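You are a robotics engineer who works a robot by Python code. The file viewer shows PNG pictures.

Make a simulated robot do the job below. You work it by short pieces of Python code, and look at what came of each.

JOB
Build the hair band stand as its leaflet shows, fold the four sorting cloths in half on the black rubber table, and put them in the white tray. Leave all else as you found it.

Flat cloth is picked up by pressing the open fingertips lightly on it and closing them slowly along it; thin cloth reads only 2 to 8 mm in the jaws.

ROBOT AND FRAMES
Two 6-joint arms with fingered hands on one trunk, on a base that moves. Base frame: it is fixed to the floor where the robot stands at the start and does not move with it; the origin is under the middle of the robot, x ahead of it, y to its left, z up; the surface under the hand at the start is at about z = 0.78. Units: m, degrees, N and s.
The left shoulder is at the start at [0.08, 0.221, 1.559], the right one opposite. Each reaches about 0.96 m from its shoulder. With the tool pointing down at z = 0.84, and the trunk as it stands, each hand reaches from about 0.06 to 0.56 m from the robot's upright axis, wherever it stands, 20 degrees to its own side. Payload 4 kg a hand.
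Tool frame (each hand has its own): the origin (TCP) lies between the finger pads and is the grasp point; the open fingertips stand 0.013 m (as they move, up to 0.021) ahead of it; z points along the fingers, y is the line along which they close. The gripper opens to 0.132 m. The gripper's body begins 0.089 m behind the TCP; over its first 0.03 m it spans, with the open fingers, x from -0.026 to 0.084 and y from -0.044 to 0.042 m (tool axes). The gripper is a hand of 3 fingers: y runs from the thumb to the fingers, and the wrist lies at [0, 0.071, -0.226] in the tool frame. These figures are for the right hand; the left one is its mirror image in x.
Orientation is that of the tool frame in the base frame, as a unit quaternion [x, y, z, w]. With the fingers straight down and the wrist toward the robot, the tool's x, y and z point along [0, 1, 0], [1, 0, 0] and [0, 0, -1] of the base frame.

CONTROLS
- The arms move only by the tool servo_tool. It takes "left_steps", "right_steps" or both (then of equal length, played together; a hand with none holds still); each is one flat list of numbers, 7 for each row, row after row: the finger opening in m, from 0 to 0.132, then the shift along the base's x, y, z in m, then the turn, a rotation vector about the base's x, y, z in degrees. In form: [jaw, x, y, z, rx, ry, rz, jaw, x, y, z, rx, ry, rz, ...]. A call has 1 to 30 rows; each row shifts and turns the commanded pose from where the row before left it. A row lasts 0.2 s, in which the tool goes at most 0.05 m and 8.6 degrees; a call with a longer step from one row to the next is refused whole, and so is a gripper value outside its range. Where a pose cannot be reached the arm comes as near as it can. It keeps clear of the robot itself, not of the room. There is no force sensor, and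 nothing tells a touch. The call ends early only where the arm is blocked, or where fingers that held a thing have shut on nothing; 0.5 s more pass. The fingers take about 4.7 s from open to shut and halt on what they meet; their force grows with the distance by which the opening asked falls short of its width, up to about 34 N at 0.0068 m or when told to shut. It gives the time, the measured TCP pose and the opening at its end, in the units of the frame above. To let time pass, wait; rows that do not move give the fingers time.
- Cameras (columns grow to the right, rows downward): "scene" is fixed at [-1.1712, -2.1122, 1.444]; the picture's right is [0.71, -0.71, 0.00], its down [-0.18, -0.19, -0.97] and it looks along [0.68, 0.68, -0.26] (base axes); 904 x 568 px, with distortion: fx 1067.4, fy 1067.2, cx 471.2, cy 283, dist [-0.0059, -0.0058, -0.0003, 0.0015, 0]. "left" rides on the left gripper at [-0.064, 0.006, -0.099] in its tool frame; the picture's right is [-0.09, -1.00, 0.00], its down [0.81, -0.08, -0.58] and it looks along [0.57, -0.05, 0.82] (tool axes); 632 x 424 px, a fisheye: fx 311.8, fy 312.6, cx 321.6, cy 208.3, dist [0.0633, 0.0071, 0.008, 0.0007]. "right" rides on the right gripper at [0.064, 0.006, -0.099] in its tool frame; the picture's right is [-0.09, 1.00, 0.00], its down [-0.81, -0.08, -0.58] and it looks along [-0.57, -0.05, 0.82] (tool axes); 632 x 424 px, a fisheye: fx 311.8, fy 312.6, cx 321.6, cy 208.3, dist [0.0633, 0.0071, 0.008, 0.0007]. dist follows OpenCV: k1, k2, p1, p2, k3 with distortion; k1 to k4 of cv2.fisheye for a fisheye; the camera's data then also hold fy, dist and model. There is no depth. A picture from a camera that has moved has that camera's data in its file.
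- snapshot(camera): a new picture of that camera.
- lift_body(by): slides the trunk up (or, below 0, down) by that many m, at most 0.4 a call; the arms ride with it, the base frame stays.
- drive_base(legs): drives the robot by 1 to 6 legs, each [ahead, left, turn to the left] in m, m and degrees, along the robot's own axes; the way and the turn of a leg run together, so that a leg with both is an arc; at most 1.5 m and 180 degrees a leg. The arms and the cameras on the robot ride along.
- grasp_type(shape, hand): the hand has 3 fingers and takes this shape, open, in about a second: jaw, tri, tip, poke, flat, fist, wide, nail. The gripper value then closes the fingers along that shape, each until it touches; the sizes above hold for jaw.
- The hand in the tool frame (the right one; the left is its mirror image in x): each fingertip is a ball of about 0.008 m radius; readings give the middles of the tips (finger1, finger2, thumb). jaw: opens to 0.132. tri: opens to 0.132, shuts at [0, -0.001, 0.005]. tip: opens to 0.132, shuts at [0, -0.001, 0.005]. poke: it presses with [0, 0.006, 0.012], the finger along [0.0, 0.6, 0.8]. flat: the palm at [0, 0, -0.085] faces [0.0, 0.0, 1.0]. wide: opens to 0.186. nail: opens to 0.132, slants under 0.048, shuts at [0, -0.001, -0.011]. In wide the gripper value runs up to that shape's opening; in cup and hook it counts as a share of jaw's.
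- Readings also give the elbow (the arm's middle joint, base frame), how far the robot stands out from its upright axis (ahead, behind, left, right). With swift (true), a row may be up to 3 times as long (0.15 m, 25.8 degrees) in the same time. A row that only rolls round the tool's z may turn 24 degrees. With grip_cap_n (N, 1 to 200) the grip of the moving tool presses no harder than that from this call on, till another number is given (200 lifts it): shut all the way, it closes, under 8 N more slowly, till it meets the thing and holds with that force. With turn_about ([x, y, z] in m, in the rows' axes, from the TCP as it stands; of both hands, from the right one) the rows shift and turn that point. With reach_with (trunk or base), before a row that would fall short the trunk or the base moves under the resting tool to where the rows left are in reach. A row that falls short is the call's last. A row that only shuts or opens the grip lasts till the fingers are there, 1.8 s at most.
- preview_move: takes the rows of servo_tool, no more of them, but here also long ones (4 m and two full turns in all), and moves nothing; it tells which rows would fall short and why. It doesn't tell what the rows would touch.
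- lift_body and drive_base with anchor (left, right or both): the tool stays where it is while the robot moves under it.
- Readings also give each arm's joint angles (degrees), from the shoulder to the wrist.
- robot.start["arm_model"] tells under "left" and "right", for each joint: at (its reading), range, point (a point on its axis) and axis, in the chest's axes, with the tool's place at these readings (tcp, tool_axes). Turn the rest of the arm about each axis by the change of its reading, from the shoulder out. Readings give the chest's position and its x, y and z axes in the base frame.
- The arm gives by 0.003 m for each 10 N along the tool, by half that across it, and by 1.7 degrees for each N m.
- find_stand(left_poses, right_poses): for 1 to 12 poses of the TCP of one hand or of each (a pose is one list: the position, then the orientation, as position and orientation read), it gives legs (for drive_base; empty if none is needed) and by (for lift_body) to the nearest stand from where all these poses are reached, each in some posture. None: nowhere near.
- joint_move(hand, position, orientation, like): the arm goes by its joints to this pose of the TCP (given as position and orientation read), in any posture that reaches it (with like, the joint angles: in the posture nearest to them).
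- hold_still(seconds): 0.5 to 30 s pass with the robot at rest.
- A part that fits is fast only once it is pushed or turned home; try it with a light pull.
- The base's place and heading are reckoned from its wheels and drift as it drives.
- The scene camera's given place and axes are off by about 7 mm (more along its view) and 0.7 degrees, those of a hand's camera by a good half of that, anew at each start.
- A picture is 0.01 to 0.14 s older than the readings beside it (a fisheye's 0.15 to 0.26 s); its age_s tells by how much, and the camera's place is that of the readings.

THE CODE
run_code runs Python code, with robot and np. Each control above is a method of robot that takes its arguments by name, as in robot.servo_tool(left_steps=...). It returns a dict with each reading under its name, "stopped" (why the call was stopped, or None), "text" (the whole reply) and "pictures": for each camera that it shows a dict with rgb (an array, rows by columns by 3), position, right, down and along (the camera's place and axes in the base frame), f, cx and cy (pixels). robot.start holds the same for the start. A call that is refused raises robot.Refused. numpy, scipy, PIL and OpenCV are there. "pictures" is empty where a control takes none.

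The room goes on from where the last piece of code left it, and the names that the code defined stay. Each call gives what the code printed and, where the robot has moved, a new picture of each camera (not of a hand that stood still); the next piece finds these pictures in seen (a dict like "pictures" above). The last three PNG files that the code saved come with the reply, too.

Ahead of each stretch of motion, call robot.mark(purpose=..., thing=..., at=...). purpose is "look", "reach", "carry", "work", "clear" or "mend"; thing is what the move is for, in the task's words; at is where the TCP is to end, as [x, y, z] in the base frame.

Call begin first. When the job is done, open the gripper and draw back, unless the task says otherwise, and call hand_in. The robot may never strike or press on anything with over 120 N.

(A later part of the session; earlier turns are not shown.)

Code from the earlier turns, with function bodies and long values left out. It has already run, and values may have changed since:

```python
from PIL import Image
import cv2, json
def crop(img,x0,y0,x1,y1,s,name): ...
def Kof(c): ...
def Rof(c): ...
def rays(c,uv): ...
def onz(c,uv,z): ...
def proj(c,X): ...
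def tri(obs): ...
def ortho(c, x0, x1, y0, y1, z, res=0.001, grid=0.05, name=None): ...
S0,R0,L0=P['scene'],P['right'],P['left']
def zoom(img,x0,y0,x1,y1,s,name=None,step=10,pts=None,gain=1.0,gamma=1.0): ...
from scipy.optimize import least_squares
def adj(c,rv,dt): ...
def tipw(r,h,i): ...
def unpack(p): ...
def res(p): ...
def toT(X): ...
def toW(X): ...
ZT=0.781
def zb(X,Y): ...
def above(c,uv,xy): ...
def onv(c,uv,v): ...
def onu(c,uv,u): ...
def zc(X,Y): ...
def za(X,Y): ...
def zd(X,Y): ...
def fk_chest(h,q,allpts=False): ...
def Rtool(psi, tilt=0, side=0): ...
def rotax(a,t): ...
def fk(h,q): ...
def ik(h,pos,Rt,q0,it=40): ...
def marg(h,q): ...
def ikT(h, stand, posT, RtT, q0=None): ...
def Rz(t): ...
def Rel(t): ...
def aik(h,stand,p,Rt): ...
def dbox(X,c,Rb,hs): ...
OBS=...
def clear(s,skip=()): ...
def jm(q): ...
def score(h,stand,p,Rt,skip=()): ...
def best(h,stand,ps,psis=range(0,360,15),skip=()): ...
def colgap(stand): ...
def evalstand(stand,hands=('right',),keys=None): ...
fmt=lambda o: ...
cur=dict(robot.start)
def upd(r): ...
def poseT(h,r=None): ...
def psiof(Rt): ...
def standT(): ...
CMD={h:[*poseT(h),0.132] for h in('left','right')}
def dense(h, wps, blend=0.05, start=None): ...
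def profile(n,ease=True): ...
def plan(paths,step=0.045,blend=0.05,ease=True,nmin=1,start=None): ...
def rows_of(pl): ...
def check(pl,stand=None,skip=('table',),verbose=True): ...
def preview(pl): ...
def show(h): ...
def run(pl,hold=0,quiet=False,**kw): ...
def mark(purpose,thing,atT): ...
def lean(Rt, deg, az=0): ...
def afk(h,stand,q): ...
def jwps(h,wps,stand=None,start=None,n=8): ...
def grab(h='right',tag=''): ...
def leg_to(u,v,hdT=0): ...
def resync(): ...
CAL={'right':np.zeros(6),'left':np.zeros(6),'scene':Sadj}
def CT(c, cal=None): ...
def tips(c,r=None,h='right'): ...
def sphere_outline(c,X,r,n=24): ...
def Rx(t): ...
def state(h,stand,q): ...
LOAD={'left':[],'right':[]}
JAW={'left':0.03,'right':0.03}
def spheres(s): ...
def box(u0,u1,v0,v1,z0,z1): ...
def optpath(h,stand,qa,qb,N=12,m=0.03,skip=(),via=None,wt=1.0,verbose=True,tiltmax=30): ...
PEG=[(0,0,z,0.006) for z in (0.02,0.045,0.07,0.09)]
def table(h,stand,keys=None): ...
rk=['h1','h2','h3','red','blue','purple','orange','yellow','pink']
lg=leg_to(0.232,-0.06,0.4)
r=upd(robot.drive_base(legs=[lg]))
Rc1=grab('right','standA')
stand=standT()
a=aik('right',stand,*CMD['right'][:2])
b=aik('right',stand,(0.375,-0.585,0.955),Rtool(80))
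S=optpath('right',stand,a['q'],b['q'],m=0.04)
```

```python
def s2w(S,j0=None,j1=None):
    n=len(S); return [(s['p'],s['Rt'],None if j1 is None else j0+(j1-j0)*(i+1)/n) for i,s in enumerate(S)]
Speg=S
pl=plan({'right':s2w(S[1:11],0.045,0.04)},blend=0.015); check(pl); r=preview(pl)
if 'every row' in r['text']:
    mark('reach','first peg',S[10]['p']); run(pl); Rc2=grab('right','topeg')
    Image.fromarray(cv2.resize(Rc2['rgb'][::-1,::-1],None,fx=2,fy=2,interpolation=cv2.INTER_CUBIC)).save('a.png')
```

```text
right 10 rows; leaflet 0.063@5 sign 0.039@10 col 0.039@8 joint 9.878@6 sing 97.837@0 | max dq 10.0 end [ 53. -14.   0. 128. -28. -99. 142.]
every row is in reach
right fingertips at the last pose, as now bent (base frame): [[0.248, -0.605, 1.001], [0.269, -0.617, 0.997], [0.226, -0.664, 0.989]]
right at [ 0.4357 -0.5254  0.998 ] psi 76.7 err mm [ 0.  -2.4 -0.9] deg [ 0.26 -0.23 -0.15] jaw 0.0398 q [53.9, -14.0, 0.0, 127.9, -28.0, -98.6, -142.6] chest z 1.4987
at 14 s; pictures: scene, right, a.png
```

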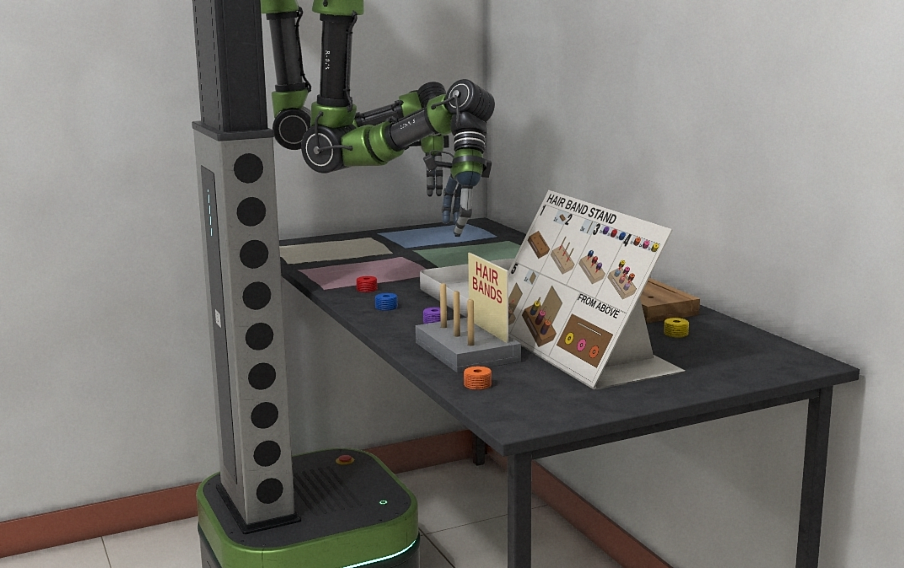

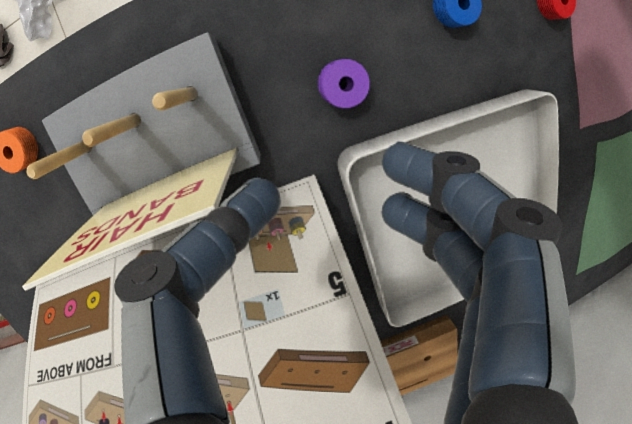

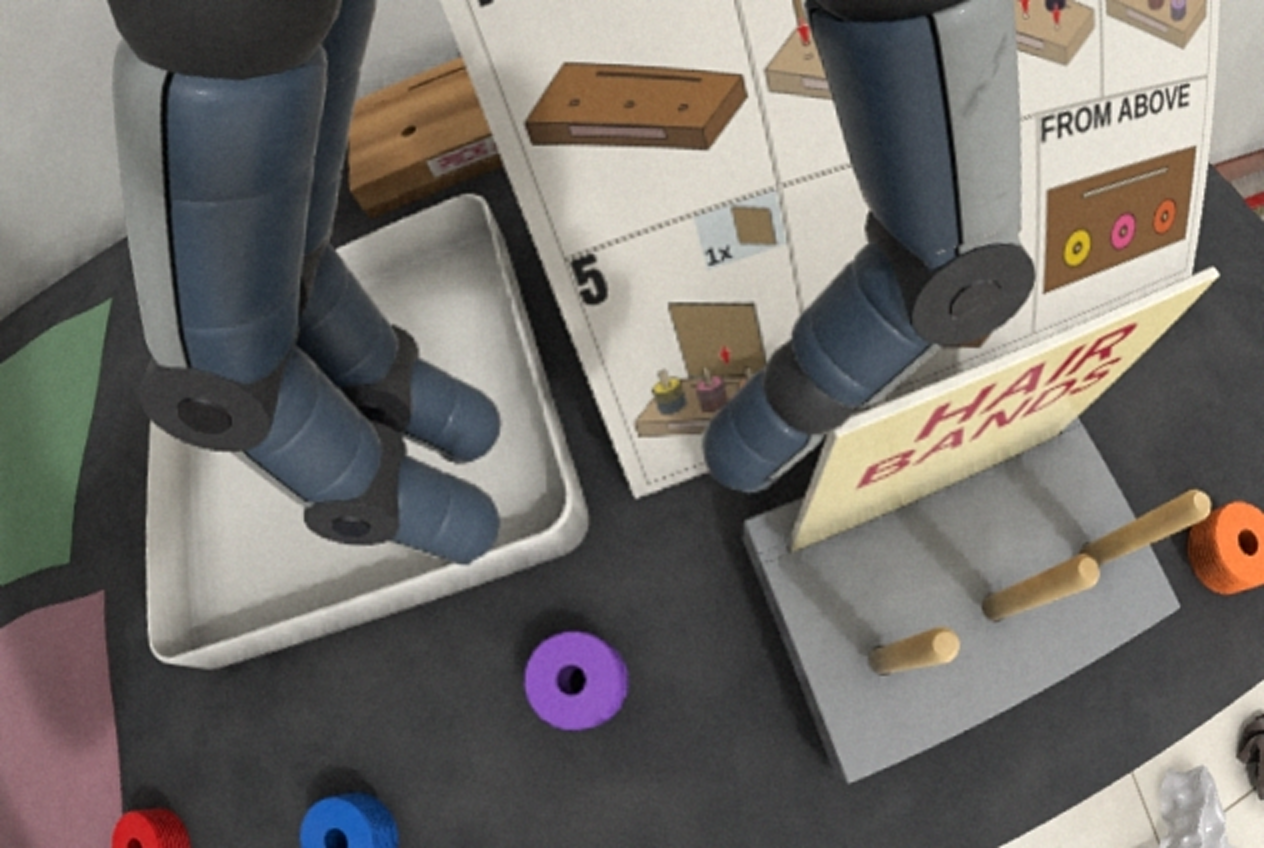

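```python
zoom(Rc2,0,20,270,300,4,'a.png')
c=CT(Rc2,np.array([0,0,0,-0.003,0,0]))
print('tops',onz(c,[(159.5,100),(89,136),(33,172)],0.901)); print('feet',onz(c,[(190,94),(134,120)],0.815))
print('sign',onz(c,[(24,285)],0.95),onz(c,[(235,150)],0.815))
print('leaflet',onz(c,[(314,175)],ZT)); print('floor',onz(c,[(35,20),(5,45),(30,0)],0.02))
print('rings',onz(c,[(345.5,83.5),(8,152),(462,3)],0.809))
```

```text
tops [[ 0.3731 -0.6014  0.901 ]
 [ 0.3724 -0.6592  0.901 ]
 [ 0.3737 -0.7185  0.901 ]]
feet [[ 0.3743 -0.6022  0.815 ]
 [ 0.3734 -0.6618  0.815 ]]
sign [[ 0.4354 -0.739   0.95  ]] [[ 0.438  -0.5845  0.815 ]]
leaflet [[ 0.5016 -0.5221  0.781 ]]
floor [[-0.1531 -1.2164  0.02  ]
 [-0.144  -1.3756  0.02  ]
 [-0.2273 -1.206   0.02  ]]
rings [[ 0.4165 -0.4653  0.809 ]
 [ 0.3351 -0.8204  0.809 ]
 [ 0.3699 -0.3212  0.809 ]]
at 14 s; pictures: a.png
```

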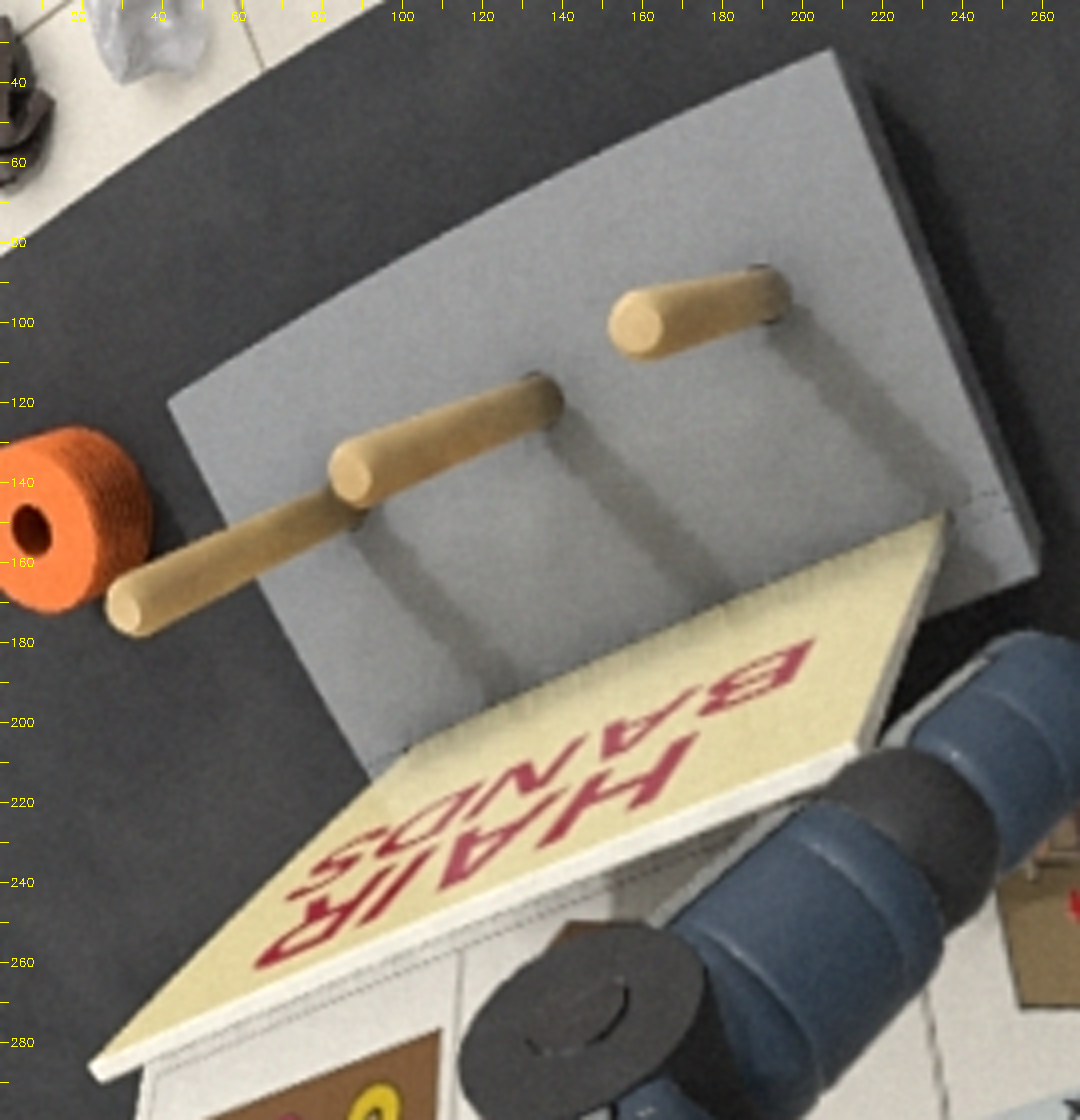

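```python
OBS['sign']=box(0.435,0.440,-0.74,-0.584,0.81,0.95); OBS['holder']=box(0.33,0.46,-0.76,-0.55,0.78,0.815)
pl=plan({'right':[(Speg[11]['p']+[0,-0.005,0],Speg[11]['Rt']),((0.385,-0.585,0.962),Speg[12]['Rt']),((0.373,-0.601,0.932),Rtool(82),0.04)]},blend=0.015,step=0.035); check(pl); r=preview(pl)
if 'every row' in r['text']:
    mark('reach','first peg',(0.373,-0.601,0.932)); run(pl); Rc3=grab('right','abovepeg1')
    zoom(Rc3,100,20,470,280,3,'a.png')
```

```text
right 6 rows; sign 0.032@2 col 0.030@6 joint 15.826@0 sing 64.080@6 | max dq 9.0 end [ 75. -20.   0. 120. -16. -64. 154.]
every row is in reach
right fingertips at the last pose, as now bent (base frame): [[0.16, -0.66, 0.927], [0.182, -0.671, 0.927], [0.145, -0.717, 0.927]]
right at [ 0.3728 -0.603   0.9321] psi 82.0 err mm [-0.2 -2.   0.1] deg [ 0.24 -0.09 -0.03] jaw 0.0397 q [75.8, -19.1, 0.0, 119.8, -15.8, -64.1, -155.1] chest z 1.4987
at 16 s; pictures: scene, right, a.png
```

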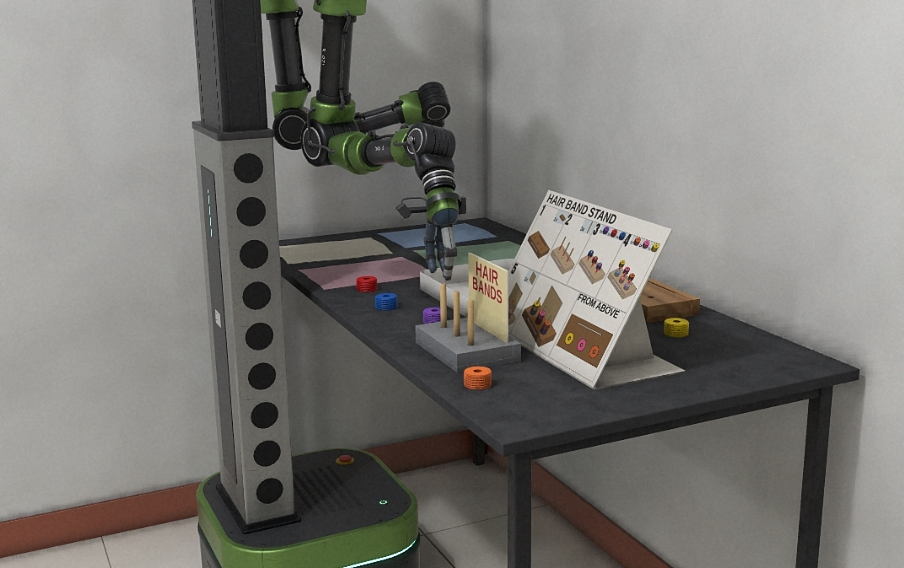

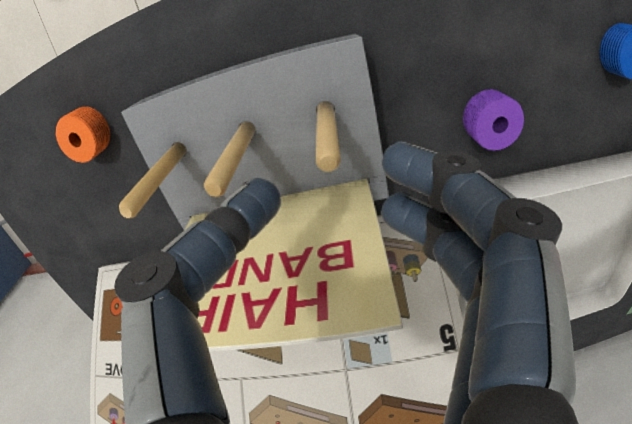

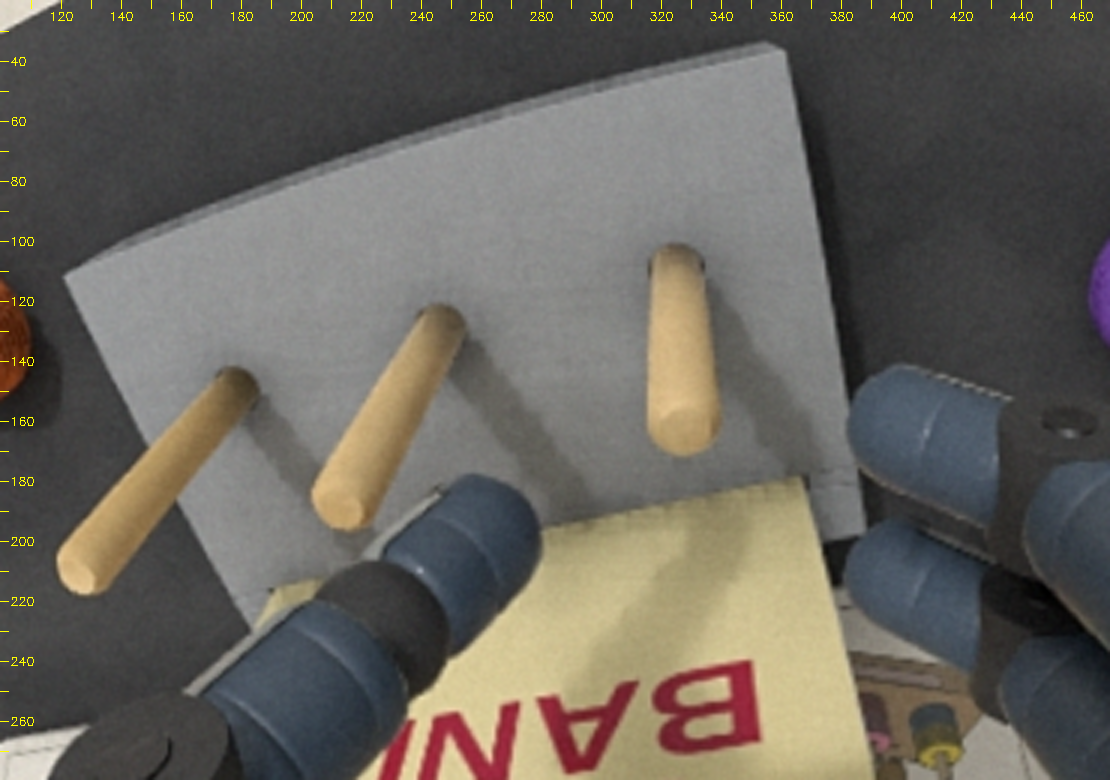

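```python
from scipy.ndimage import map_coordinates, gaussian_filter
def prep(c):
    if '_f' not in c: c['_f']=gaussian_filter(c['rgb'].astype(float),(0.7,0.7,0))
    return c['_f']
def find_edges(c,uv,nrm,w=3,thr=4):
    f=prep(c); t=np.arange(-w-0.5,w+0.51,0.25); tg=np.c_[-nrm[:,1],nrm[:,0]]; v=0
    for o in(-0.7,0,0.7):
        Pp=uv[:,None]+t[None,:,None]*nrm[:,None]+o*tg[:,None]
        v=v+np.stack([map_coordinates(f[...,k],[Pp[...,1],Pp[...,0]],order=1,mode='nearest') for k in range(3)],-1)/3
    g=np.linalg.norm(v[:,4:]-v[:,:-4],axis=2); tt=t[2:-2]; i=g.argmax(1); ok=(i>0)&(i<len(tt)-1)&(g.max(1)>thr)
    ww=np.maximum(g-0.7*g.max(1,keepdims=True),0)*(np.abs(tt[None]-tt[i][:,None])<1.5); d=(ww*tt).sum(1)/np.maximum(ww.sum(1),1e-9)
    H,W=f.shape[:2]; ok&=(uv[:,0]>3)&(uv[:,0]<W-4)&(uv[:,1]>3)&(uv[:,1]<H-4)
    return uv+d[:,None]*nrm,ok
def circle(X,r,n=28,a0=0,a1=360,Rm=np.eye(3)):
    t=np.radians(np.linspace(a0,a1,n,endpoint=False)); return np.array(X)+r*np.c_[np.cos(t),np.sin(t),0*t]@Rm.T, np.c_[-np.sin(t),np.cos(t),0*t]@Rm.T
def seg(A,B,n=12,t0=0.08,t1=0.92):
    A,B=np.array(A,float),np.array(B,float); t=np.linspace(t0,t1,n)[:,None]; return A+t*(B-A),np.tile((B-A)/np.linalg.norm(B-A),(n,1))
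def cyl(c,A,B,r,n=10,t0=0.1,t1=0.9):
    A,B=np.array(A,float),np.array(B,float); a=(B-A)/np.linalg.norm(B-A); d=c['position']-A; d=d-a*(d@a); L=np.linalg.norm(d); d/=L; s=np.cross(a,d); k=r/L; o=[]
    for sg in(1,-1):
        off=r*(k*d+sg*np.sqrt(1-k*k)*s); o.append(seg(A+off,B+off,n,t0,t1))
    return cat(o)
def ball(c,X,r,toward,half=70,n=14):
    d=X-c['position']; L=np.linalg.norm(d); d/=L; a=toward-d*(toward@d); a/=np.linalg.norm(a); b=np.cross(d,a)
    t=np.radians(np.linspace(-half,half,n))[:,None]; rr=r/np.sqrt(1-(r/L)**2)
    return X+rr*(np.cos(t)*a+np.sin(t)*b), -np.sin(t)*a+np.cos(t)*b
def cat(o): return np.vstack([x[0] for x in o]),np.vstack([x[1] for x in o])
def edgefit(views,model,p0,prior=None,ws=(5,3,2),camfun=None,thr=4,draw=None,verbose=True):
    # model(p,i,cam)->(points,tangents); p0: flat array
    p=np.array(p0,float); camfun=camfun or (lambda p,i:CT(views[i]))
    for w in ws:
        M=[]
        for i,v in enumerate(views):
            c=camfun(p,i); X,T=model(p,i,c); uv=proj(c,X); d=proj(c,X+T*1e-4)-uv; d/=np.linalg.norm(d,axis=1)[:,None]+1e-12
            nr=np.c_[-d[:,1],d[:,0]]; e,ok=find_edges(v,uv,nr,w,thr)
            if 'mask' in v: ok&=~v['mask'][np.clip(uv[:,1].astype(int),0,v['mask'].shape[0]-1),np.clip(uv[:,0].astype(int),0,v['mask'].shape[1]-1)]
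            M.append((e,nr,ok))
        def rs(p,pr=True):
            o=[]
            for i,(e,nr,ok) in enumerate(M):
                c=camfun(p,i); o.append((((proj(c,model(p,i,c)[0])-e)*nr).sum(1))[ok])
            o=np.concatenate(o); o=np.sign(o)*np.sqrt(np.log1p((o/0.5)**2))
            return np.r_[o,prior(p)] if prior and pr else o
        so=least_squares(rs,p,x_scale=1e-3,diff_step=None,max_nfev=30); p=so.x
    r_=rs(p,False); r_=0.5*np.sqrt(np.expm1(r_**2))
    try: sd=np.sqrt(np.diag(np.linalg.inv(so.jac.T@so.jac)))
    except Exception: sd=None
    if verbose: print('edges',len(r_),'median px %.2f'%np.median(r_),'90%% %.2f'%np.percentile(r_,90))
    if draw:
        ims=[]
        for i,v in enumerate(views):
            c=camfun(p,i); uv=proj(c,model(p,i,c)[0]); ok=M[i][2]; lo=uv[ok].min(0)-15; hi=uv[ok].max(0)+15
            s=min(8,1100/(hi-lo)[0],(1000/len(views) if len(views)>1 else 700)/(hi-lo)[1]); im=zoom(v,*lo,*hi,s,step=0,pts=uv[ok]); ims.append(im)
        Wd=max(i.shape[1] for i in ims); Image.fromarray(np.vstack([np.pad(i,((0,4),(0,Wd-i.shape[1]),(0,0))) for i in ims])).save(draw)
    return p,sd
# point-based start
o2={'hnl':{1:(207.8,32),2:(361.5,36.2)},'hnr':{1:(41.3,120),2:(120.8,112.2)},'hfl':{1:(259,163.3),2:(387.5,198.2)},'p1':{1:(158.5,100.8),2:(327.8,163.5)},'p2':{1:(87,138.3),2:(213.2,189.5)},'p3':{1:(30.3,171.3),2:(126.2,210.5)},
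'sbl':{1:(234.5,147.8),2:(367.2,178.8)},'stl':{1:(213.3,205),2:(401,326)},'or':{1:(7,152),2:(75,140)},'pu':{1:(345.5,83.5),2:(501,124)},'h1':{0:(113.5,174.5),1:(427,359)},'bfl':{0:(169.5,141),1:(457,343)}}
V=[Rc1,Rc2,Rc3]; del o2['bfl']; nm=list(o2)
tipobs=[(np.array([0.012,0.0305,0.005]),(407,161.5)),(np.array([-0.012,0.0305,0.005]),(405,210.5)),(np.array([0,-0.0315,0.0037]),(253.5,198.5))]
def res2(p):
    cs_=[CT(v,p[:6]) for v in V]; r=[]
    for n,x in zip(nm,p[6:].reshape(-1,3)):
        for k,uv in o2[n].items(): r+=list((proj(cs_[k],x)[0]-uv)/0.5)
    for t,uv in tipobs: r+=list((proj(cs_[0],Rc1['pose'][0]+Rc1['pose'][1]@t)[0]-uv)/1.5)
    return np.r_[r,p[:3]/np.radians(0.3),p[3:6]/0.003]
x0=np.r_[np.zeros(6),np.concatenate([tri([(CT(V[k]),np.array(uv)) for k,uv in o2[n].items()])[0] for n in nm])]
so=least_squares(res2,x0,loss='soft_l1'); print(so.cost,np.degrees(so.x[:3]),so.x[3:6]); 
for n,x in zip(nm,so.x[6:].reshape(-1,3)): print(n,x)
print(np.round(res2(so.x),1))
CAL['right']=so.x[:6].copy()
```

```text
9.423457947051503 [ 0.373  -0.1813 -0.491 ] [-0.0028  0.0009 -0.0019]
hnl [ 0.3277 -0.5696  0.8126]
hnr [ 0.3292 -0.7528  0.8248]
hfl [ 0.4571 -0.5698  0.816 ]
p1 [ 0.3723 -0.604   0.9026]
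p2 [ 0.3726 -0.6629  0.9035]
p3 [ 0.3723 -0.721   0.9042]
sbl [ 0.4337 -0.5845  0.8188]
stl [ 0.4361 -0.5837  0.9518]
or [ 0.3358 -0.8163  0.8198]
pu [ 0.4137 -0.4645  0.8039]
h1 [ 0.8516 -0.4487  0.8113]
[-0.5  1.4  0.5 -0.6 -1.2  0.4  0.7 -0.3 -0.3  0.4  0.4 -0.3 -0.3  0.4  0.3 -0.2 -0.   0.   0.  -0.   1.2 -0.4 -0.7  0.3  0.6 -0.8 -0.6  0.5  0.1 -0.1 -0.1
  0.1  0.3 -0.1 -0.2  0.1  0.6 -1.8 -0.8  0.7 -0.2  0.1  0.  -0.4  0.6 -1.1 -0.4  0.4 -0.1  0.5  1.2 -0.6 -1.6 -0.9  0.3 -0.6]
at 16 s; pictures: none, as the robot has not moved
```

```python
class PS:
    def __init__(s,d): s.k=list(d); s.sh=[np.size(d[k]) for k in s.k]; s.x=np.concatenate([np.atleast_1d(np.array(d[k],float)) for k in s.k]); s.i=np.r_[0,np.cumsum(s.sh)]
    def __call__(s,x): return {k:(x[s.i[j]:s.i[j+1]] if s.sh[j]>1 else x[s.i[j]]) for j,k in enumerate(s.k)}
def fingermask(c):
    a=c['rgb'].astype(int); m=np.zeros(a.shape[:2],np.uint8)
    if c['cam']=='right':
        j=(c['jaw']-0.04)*1150
        cv2.fillPoly(m,[np.int32([(285-j,190),(262-j,172),(236-j,182),(205-j,208),(150-j,245),(110-j*.5,265),(112-j*.5,424),(232-j*.5,424),(200-j*.5,305),(255-j,245)]),np.int32([(378+j,150),(398+j,135),(470+j,145),(565+j*.5,205),(585+j*.5,424),(440+j*.5,424),(462+j*.5,300),(378+j,225)])],1)
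    return m>0
for v in V: v['mask']=fingermask(v)
ps=PS(dict(cal=[0,0,0,-0.003,0,0],n0=np.zeros(6),n1=np.zeros(6),n2=np.zeros(6),zh=0.816,hc=[0.393,-0.665],hs=[0.065,0.097],ha=0.,p=[0.373,-0.603,0.373,-0.661,0.373,-0.719],zp=0.902,rp=0.0058,
  pu=[0.416,-0.465],orr=[0.335,-0.821],pk=[0.829,-0.333],zr=0.809,ro=0.0235,ri=0.007,bc=[0.862,-0.527],bs=[0.064,0.138],ba=-0.03,zb=0.816,hol=[-0.021,0.084],rh=0.0063))
def pts_model(q):
    Rh=Rz(q['ha']); hc=np.r_[q['hc'],q['zh']]; H=lambda a,b: hc+Rh@[a*q['hs'][0],b*q['hs'][1],0]
    Rb=Rz(q['ba']); bc=np.r_[q['bc'],q['zb']]; B=lambda a,b: bc+Rb@[a*q['bs'][0],b*q['bs'][1],0]
    hole=[bc+Rb@[q['hol'][0],k*q['hol'][1],0] for k in(1,0,-1)]
    return H,B,hole
o3={'hnl':lambda q:pts_model(q)[0](-1,1),'hnr':lambda q:pts_model(q)[0](-1,-1),'hfl':lambda q:pts_model(q)[0](1,1),'p1':lambda q:np.r_[q['p'][:2],q['zp']],'p2':lambda q:np.r_[q['p'][2:4],q['zp']],'p3':lambda q:np.r_[q['p'][4:],q['zp']],'or':lambda q:np.r_[q['orr'],q['zr']],'pu':lambda q:np.r_[q['pu'],q['zr']],'h1':lambda q:pts_model(q)[2][0],
 'f1':lambda q:np.r_[q['p'][:2],q['zh']],'f2':lambda q:np.r_[q['p'][2:4],q['zh']],'h2':lambda q:pts_model(q)[2][1],'bfl':lambda q:pts_model(q)[1](-1,1),'bbl':lambda q:pts_model(q)[1](1,1),'pk':lambda q:np.r_[q['pk'],q['zr']]}
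o2.update(f1={1:(190,93),2:(325,108.5)},f2={1:(133.5,119.5),2:(246,129)},h2={0:(51.5,153)},bfl={0:(169,141)},bbl={0:(158,246)},pk={0:(217,191)})
def camf(x,i): q=ps(x); return CT(V[i],q['cal']+q['n%d'%i])
def pri(x):
    q=ps(x); c=camf(x,0); r=[]
    for t,uv in tipobs: r+=list((proj(c,Rc1['pose'][0]+Rc1['pose'][1]@t)[0]-uv)/1.5)
    return np.r_[r,q['cal'][:3]/np.radians(0.3),q['cal'][3:]/0.003,np.concatenate([np.r_[q['n%d'%i][:3]/np.radians(0.05),q['n%d'%i][3:]/0.0003] for i in range(3)]),(x-ps.x)[24:]/0.02,(q['zb']-q['zh'])/0.003]
def res3(x):
    q=ps(x); cs_=[camf(x,i) for i in range(3)]; r=[]
    for n,f in o3.items():
        for k,uv in o2[n].items(): r+=list((proj(cs_[k],f(q))[0]-uv)/0.5)
    return np.r_[r,pri(x)]
so=least_squares(res3,ps.x,loss='soft_l1',x_scale=1e-3); print(so.cost); q=ps(so.x)
for k,v in q.items(): print(k,np.round(v,4),end='; ')
print(); print(np.round(res3(so.x)[:60],1)); x1=so.x
def mod(x,i,c):
    q=ps(x); H,B,hole=pts_model(q); o=[]
    if i>0:
        o+=[seg(H(-1,1),H(-1,-1),14) if i==1 else seg(H(1,1),H(-1,1),12),seg(H(-1,-1),H(0,-1),8)]
        for k in range(3): o.append(cyl(c,np.r_[q['p'][2*k:2*k+2],q['zh']],np.r_[q['p'][2*k:2*k+2],q['zp']],q['rp']))
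        o+=[circle(np.r_[q['pu'],q['zr']],q['ri'],14),circle(np.r_[q['orr'],q['zr']],q['ri'],14)]
        for nme in('pu','orr'):
            d=q[nme]-c['position'][:2]; a=np.degrees(np.arctan2(d[1],d[0])); o.append(circle(np.r_[q[nme],q['zr']],q['ro'],14,a-80,a+80))
    else:
        o+=[circle(hole[0],q['rh'],12),circle(hole[1],q['rh'],12),seg(B(-1,1),B(-1,-0.5)),seg(B(1,1),B(1,-0.3)),seg(B(1,1),B(-1,1),8),circle(np.r_[q['pk'],q['zr']],q['ri'],12)]
    if i==1: o.append(circle(hole[0],q['rh'],10))
    return cat(o)
x2,sd=edgefit(V,mod,x1,prior=pri,ws=(3,2,1.5),camfun=camf,draw='a.png')
q=ps(x2); qs=ps(sd)
for k,v in q.items(): print(k,np.round(v,4),np.round(qs[k],4))
```

```text
22.91505533163223
cal [ 0.0043  0.0036 -0.0089 -0.0037  0.0006 -0.0023]; n0 [-0.0001 -0.0002 -0.0001 -0.      0.0001 -0.    ]; n1 [ 0.0003  0.0005 -0.0039  0.     -0.      0.0001]; n2 [-0.0001 -0.0002  0.0024  0.     -0.     -0.0001]; zh 0.8149; hc [ 0.394  -0.6638]; hs [0.065  0.0948]; ha 0.0072; p [ 0.3728 -0.604   0.3734 -0.664   0.3735 -0.723 ]; zp 0.9014; rp 0.0058; pu [ 0.4128 -0.4648]; orr [ 0.3373 -0.8268]; pk [ 0.8334 -0.3291]; zr 0.8079; ro 0.0235; ri 0.007; bc [ 0.8585 -0.5294]; bs [0.0715 0.1435]; ba -0.0222; zb 0.8143; hol [-0.0106  0.0838]; rh 0.0063; 
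[-1.8 -0.  -0.   1.6 -0.4  0.4  0.  -2.4  0.7  0.2  0.7 -0.6  0.2 -0.4 -0.1 -0.4 -0.4  0.  -0.7 -0.1  0.7 -0.3 -0.5  0.2  0.9  1.3 -0.4 -1.1 -0.  -3.3 -0.1
  1.7 -0.6  0.8  0.1 -0.9 -0.7  0.2  0.3  1.7  0.9  0.5  1.2 -0.2  0.2 -0.4 -0.1 -0.   0.1  0.  -0.  -0.   0.5 -0.9 -0.6  0.4  0.1  0.5  0.8  0.7]
edges 295 median px 0.10 90% 0.35
cal [ 0.0039 -0.0036 -0.0056 -0.0027  0.0005 -0.0026] [0.0023 0.0023 0.002  0.0006 0.0006 0.0013]
n0 [-0.0001 -0.0001 -0.0001 -0.0001  0.     -0.    ] [0.0009 0.0009 0.0009 0.0003 0.0003 0.0003]
n1 [ 0.0002 -0.0002 -0.0006 -0.0001  0.     -0.0001] [0.0008 0.0008 0.0008 0.0003 0.0003 0.0003]
n2 [-0.      0.0002  0.0005  0.0001 -0.0001  0.    ] [0.0008 0.0008 0.0008 0.0003 0.0003 0.0003]
zh 0.8114 0.0034
hc [ 0.3916 -0.666 ] [0.0142 0.0013]
hs [0.0658 0.097 ] [0.0142 0.0014]
ha -0.002 0.0035
p [ 0.3721 -0.604   0.372  -0.6629  0.372  -0.7212] [0.0008 0.0006 0.0009 0.0007 0.001  0.001 ]
zp 0.9051 0.0196
rp 0.0059 0.0
pu [ 0.4148 -0.4642] [0.0008 0.0008]
orr [ 0.3367 -0.8336] [0.0012 0.0017]
pk [ 0.8374 -0.3321] [0.0014 0.0008]
zr 0.8032 0.0016
ro 0.0233 0.0002
ri 0.0073 0.0001
bc [ 0.8634 -0.536 ] [0.0015 0.0017]
bs [0.0728 0.1429] [0.0005 0.0008]
ba -0.0161 0.0038
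zb 0.8114 0.0016
hol [-0.0137  0.0867] [0.0003 0.0007]
rh 0.0064 0.0001
at 16 s; pictures: a.png
```

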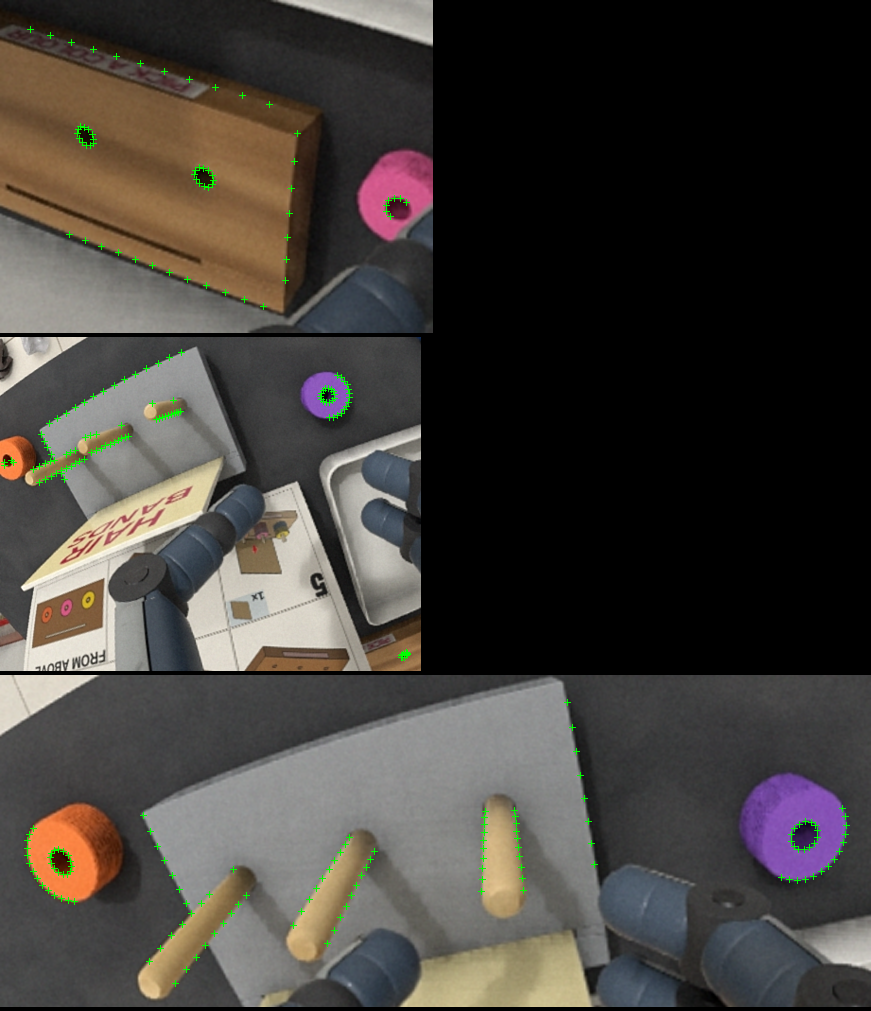

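```python
CAL['right']=q['cal'].copy()
def rs1(h):
    p,Rt=poseT(h); CMD[h]=[p,Rt,CMD[h][2]]
def grip(h,w,n=1,**kw):
    r=upd(robot.servo_tool(**{h+'_steps':[w,0,0,0,0,0,0]*n},**kw)); CMD[h][2]=w
    print('grip',cur[h+'_gripper_width'],cur[h+'_fingertips'],r['stopped'],poseT(h)[0]); return r
PEGS=[np.array([0.3724,-0.604]),np.array([0.3724,-0.6632]),np.array([0.3724,-0.7222])]
Rg=Rtool(82); tg=np.r_[PEGS[0],0.887]-Rg@[0,0.003,0]
rs1('right'); mark('reach','first peg',tg)
pl=plan({'right':[(tg+[0,0,0.03],Rg,0.03),(tg,Rg,0.03)]},step=0.015,blend=0.005); check(pl); run(pl)
Rc4=grab('right','atpeg1')
grip('right',0.0)
Rc5=grab('right','grip1')
a=zoom(Rc4,200,60,470,280,2.5); b=zoom(Rc5,200,60,470,280,2.5); Image.fromarray(np.hstack([a,b])).save('a.png')
```

```text
right 5 rows; sign 0.037@3 holder 0.059@5 col 0.032@0 joint 17.408@0 sing 56.935@5 | max dq 2.0 end [ 76. -19.   0. 112. -17. -57. 152.]
right at [ 0.3721 -0.6073  0.8865] psi 82.0 err mm [ 0.1 -0.3 -0.5] deg [-0.02  0.23 -0.03] jaw 0.0299 q [75.8, -18.7, 0.0, 111.9, -17.4, -56.5, -152.6] chest z 1.4987
grip 0.0016 [[0.0113, 0.0033, 0.0019], [-0.012, 0.0027, 0.0022], [-0.0005, 0.0003, -0.0012]] None [ 0.372  -0.6086  0.8855]
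at 19 s; pictures: scene, right, a.png
```

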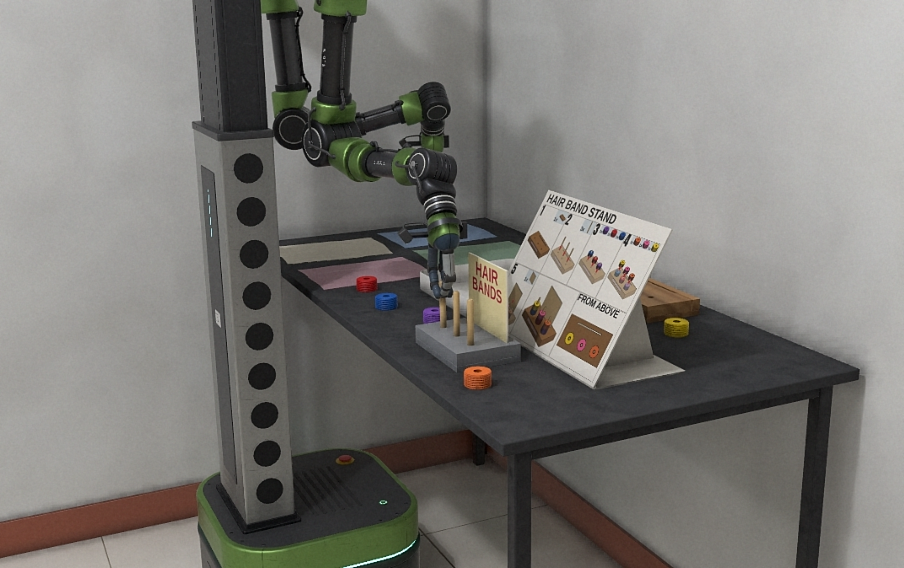

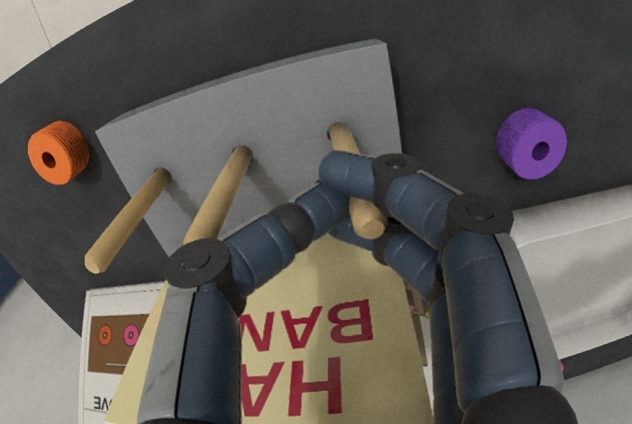

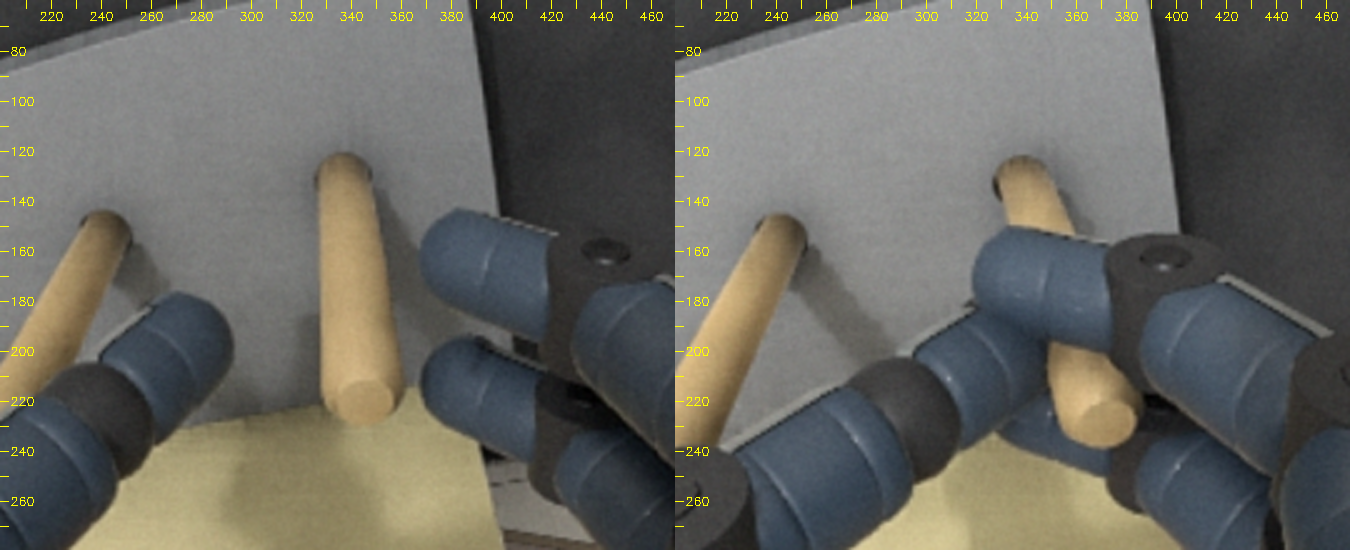

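```python
mark('mend','first peg',tg)
r=upd(robot.servo_tool(right_steps=[0.012,0,0,-0.001,0,0,0, 0.02,0,0,-0.001,0,0,0, 0.03,0,0,0,0,0,0])); CMD['right'][2]=0.03
print(r['stopped'],cur['right_gripper_width'],cur['right_fingertips']); show('right')
Rc6=grab('right','released')
a=zoom(Rc4,200,60,470,280,2.5); b=zoom(Rc6,200,60,470,280,2.5); Image.fromarray(np.hstack([a,b])).save('a.png')
```

```text
None 0.0341 [[0.0119, 0.0268, 0.0053], [-0.0115, 0.0278, 0.005], [-0.0003, -0.0233, 0.0035]]
right at [ 0.3719 -0.6089  0.8854] psi 82.0 err mm [-0.1 -1.9 -1.6] deg [-0.36  0.2  -0.03] jaw 0.0341 q [75.8, -18.6, 0.0, 111.6, -17.6, -56.1, -152.4] chest z 1.4988
at 20 s; pictures: scene, right, a.png
```

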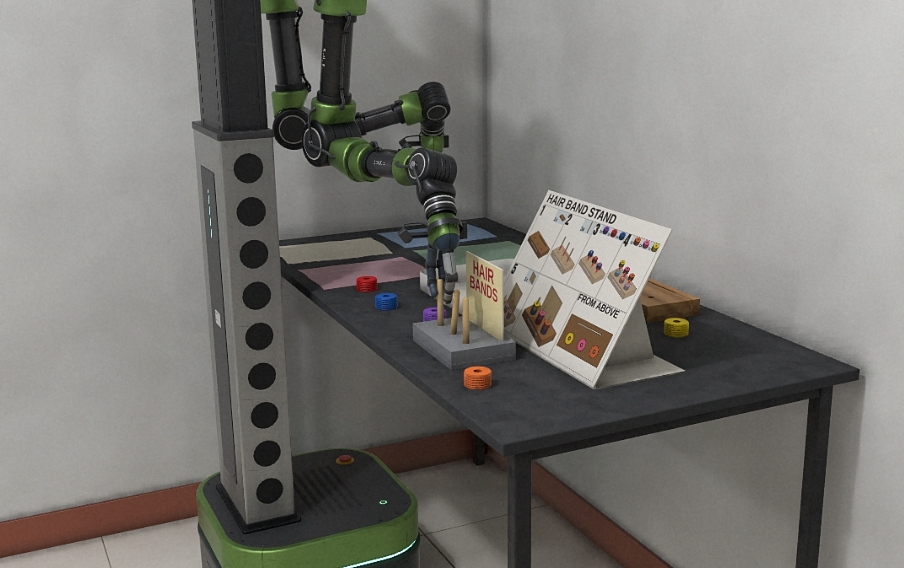

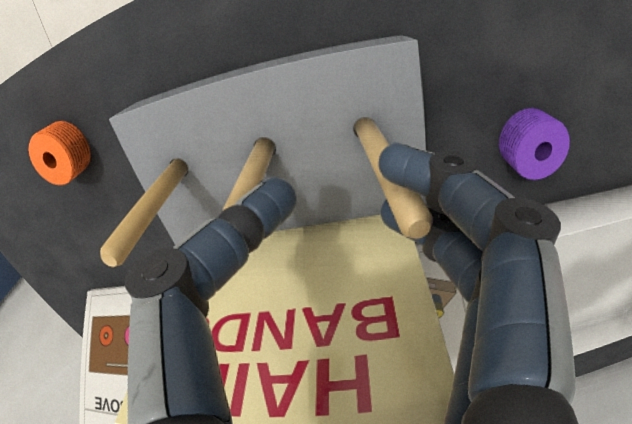

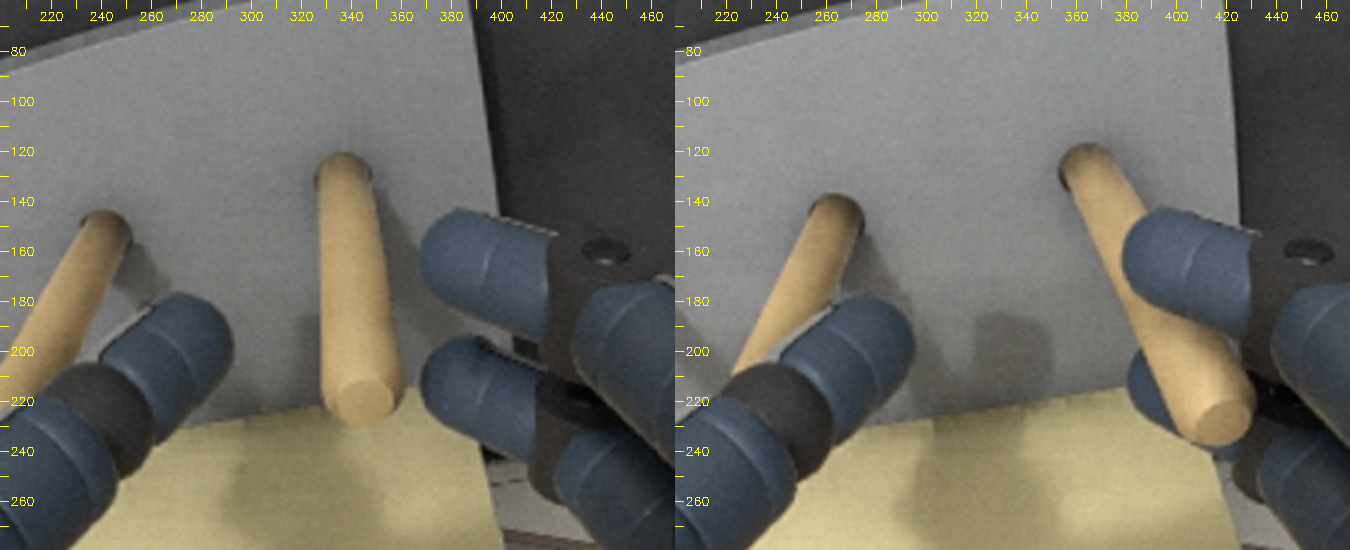

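```python
Sn=grab('scene')
a=zoom(S0,400,235,540,385,5); b=zoom(Sn,400,235,540,385,5); Image.fromarray(np.hstack([a,b])).save('a.png')
zoom(Rc6,80,20,480,290,3,'b.png')
c=CT(Rc6); print(onz(c,[(364,127),(264,147),(178,167)],0.815)); print(onz(c,[(417,229),(110,258)],0.902))
c=CT(Rc4); print(onz(c,[(336,130),(240,153)],0.815)); print(onz(c,[(345,221)],0.902))
```

```text
[[ 0.3728 -0.5884  0.815 ]
 [ 0.3717 -0.6491  0.815 ]
 [ 0.3703 -0.7099  0.815 ]]
[[ 0.3807 -0.5796  0.902 ]
 [ 0.3699 -0.7082  0.902 ]]
[[ 0.3717 -0.6031  0.815 ]
 [ 0.3724 -0.6636  0.815 ]]
[[ 0.3724 -0.6029  0.902 ]]
at 20 s; pictures: a.png, b.png
```

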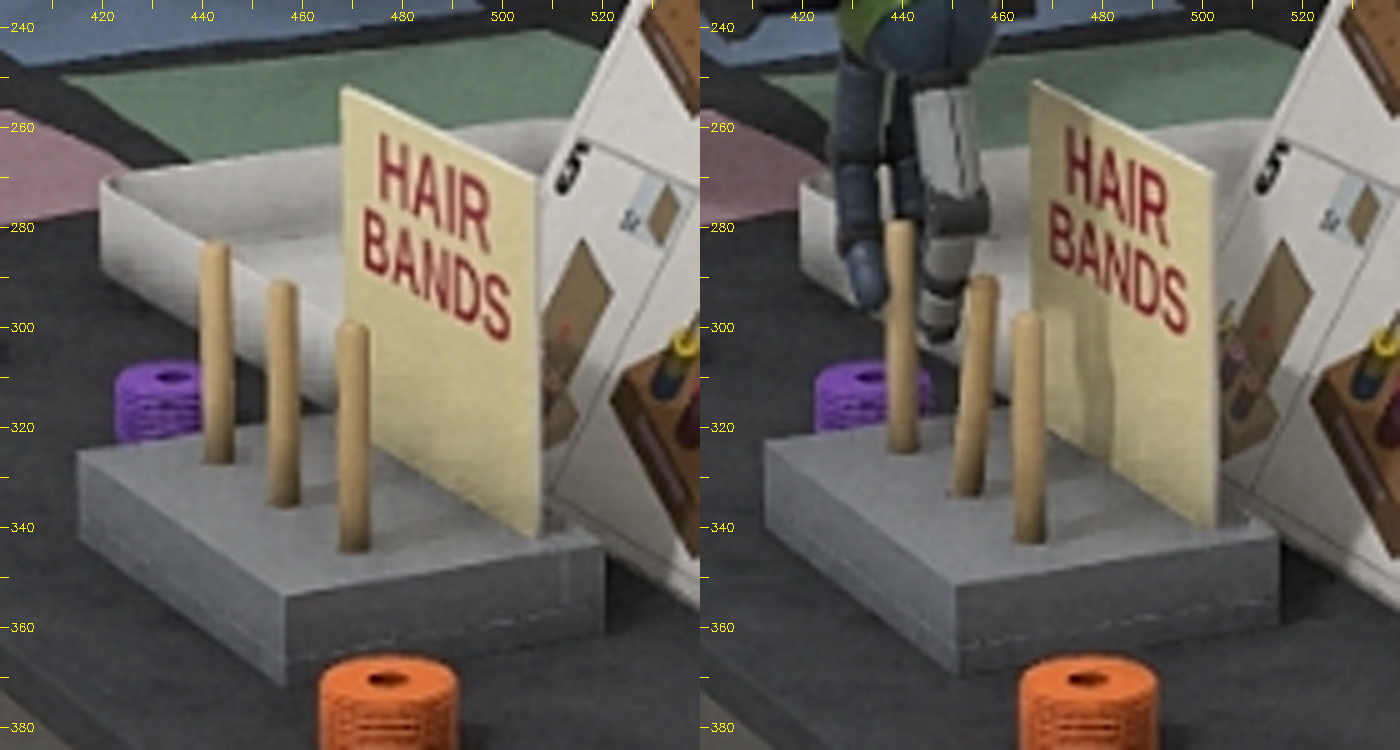

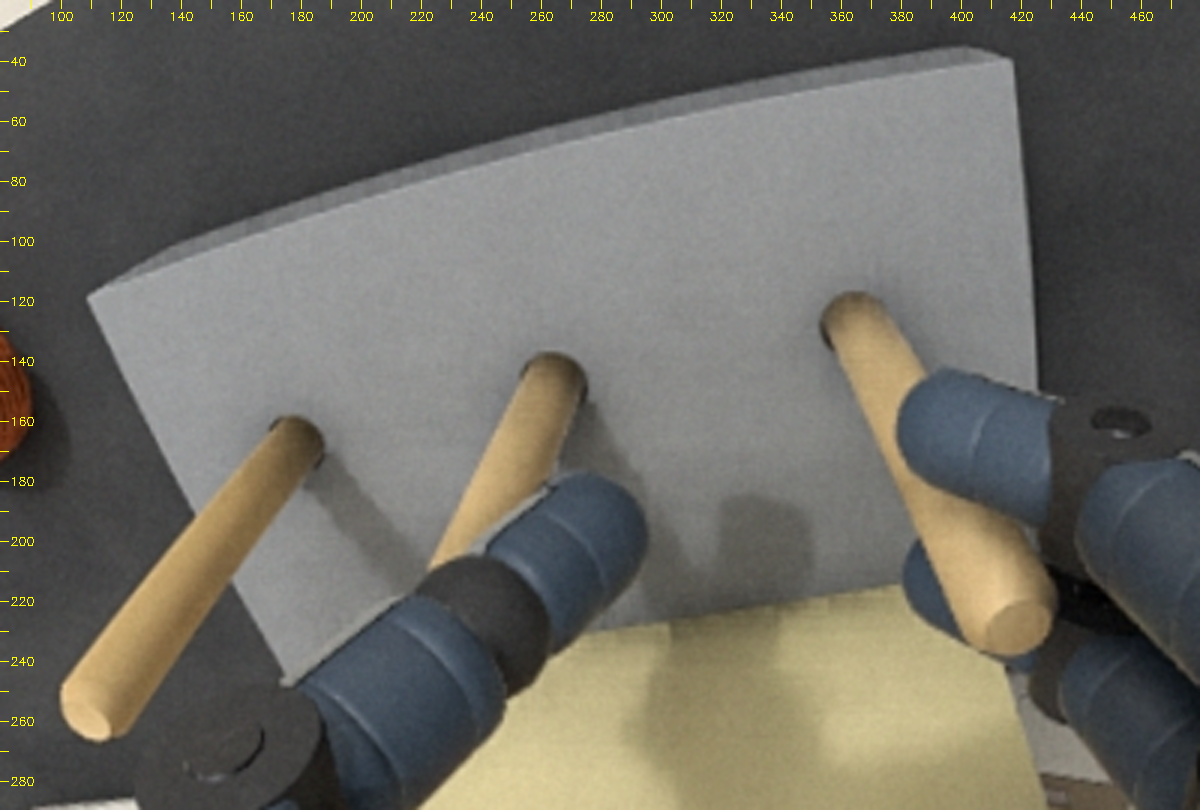

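```python
d=toW(Rtool(82)[:,1]*0.003+[0,0,-0.002])
r=upd(robot.servo_tool(right_steps=[0.034,*map(float,d),0,0,0]*3)); CMD['right'][2]=0.034
print(r['stopped'],cur['right_gripper_width'],cur['right_fingertips']); show('right')
Rc7=grab('right','released2'); Sn=grab('scene')
a=zoom(Rc7,200,60,470,280,3); b=zoom(Sn,400,253,540,385,5); Image.fromarray(np.hstack([a,b])).save('a.png')
```

```text
None 0.0356 [[0.0122, 0.0259, 0.0053], [-0.0121, 0.0258, 0.0061], [-0.0002, -0.0274, 0.004]]
right at [ 0.3732 -0.5983  0.8786] psi 82.1 err mm [ 1.2  8.7 -8.4] deg [-0.14  0.22  0.08] jaw 0.0356 q [75.1, -19.9, 0.0, 111.4, -18.3, -55.1, -151.1] chest z 1.4987
at 22 s; pictures: scene, right, a.png
```

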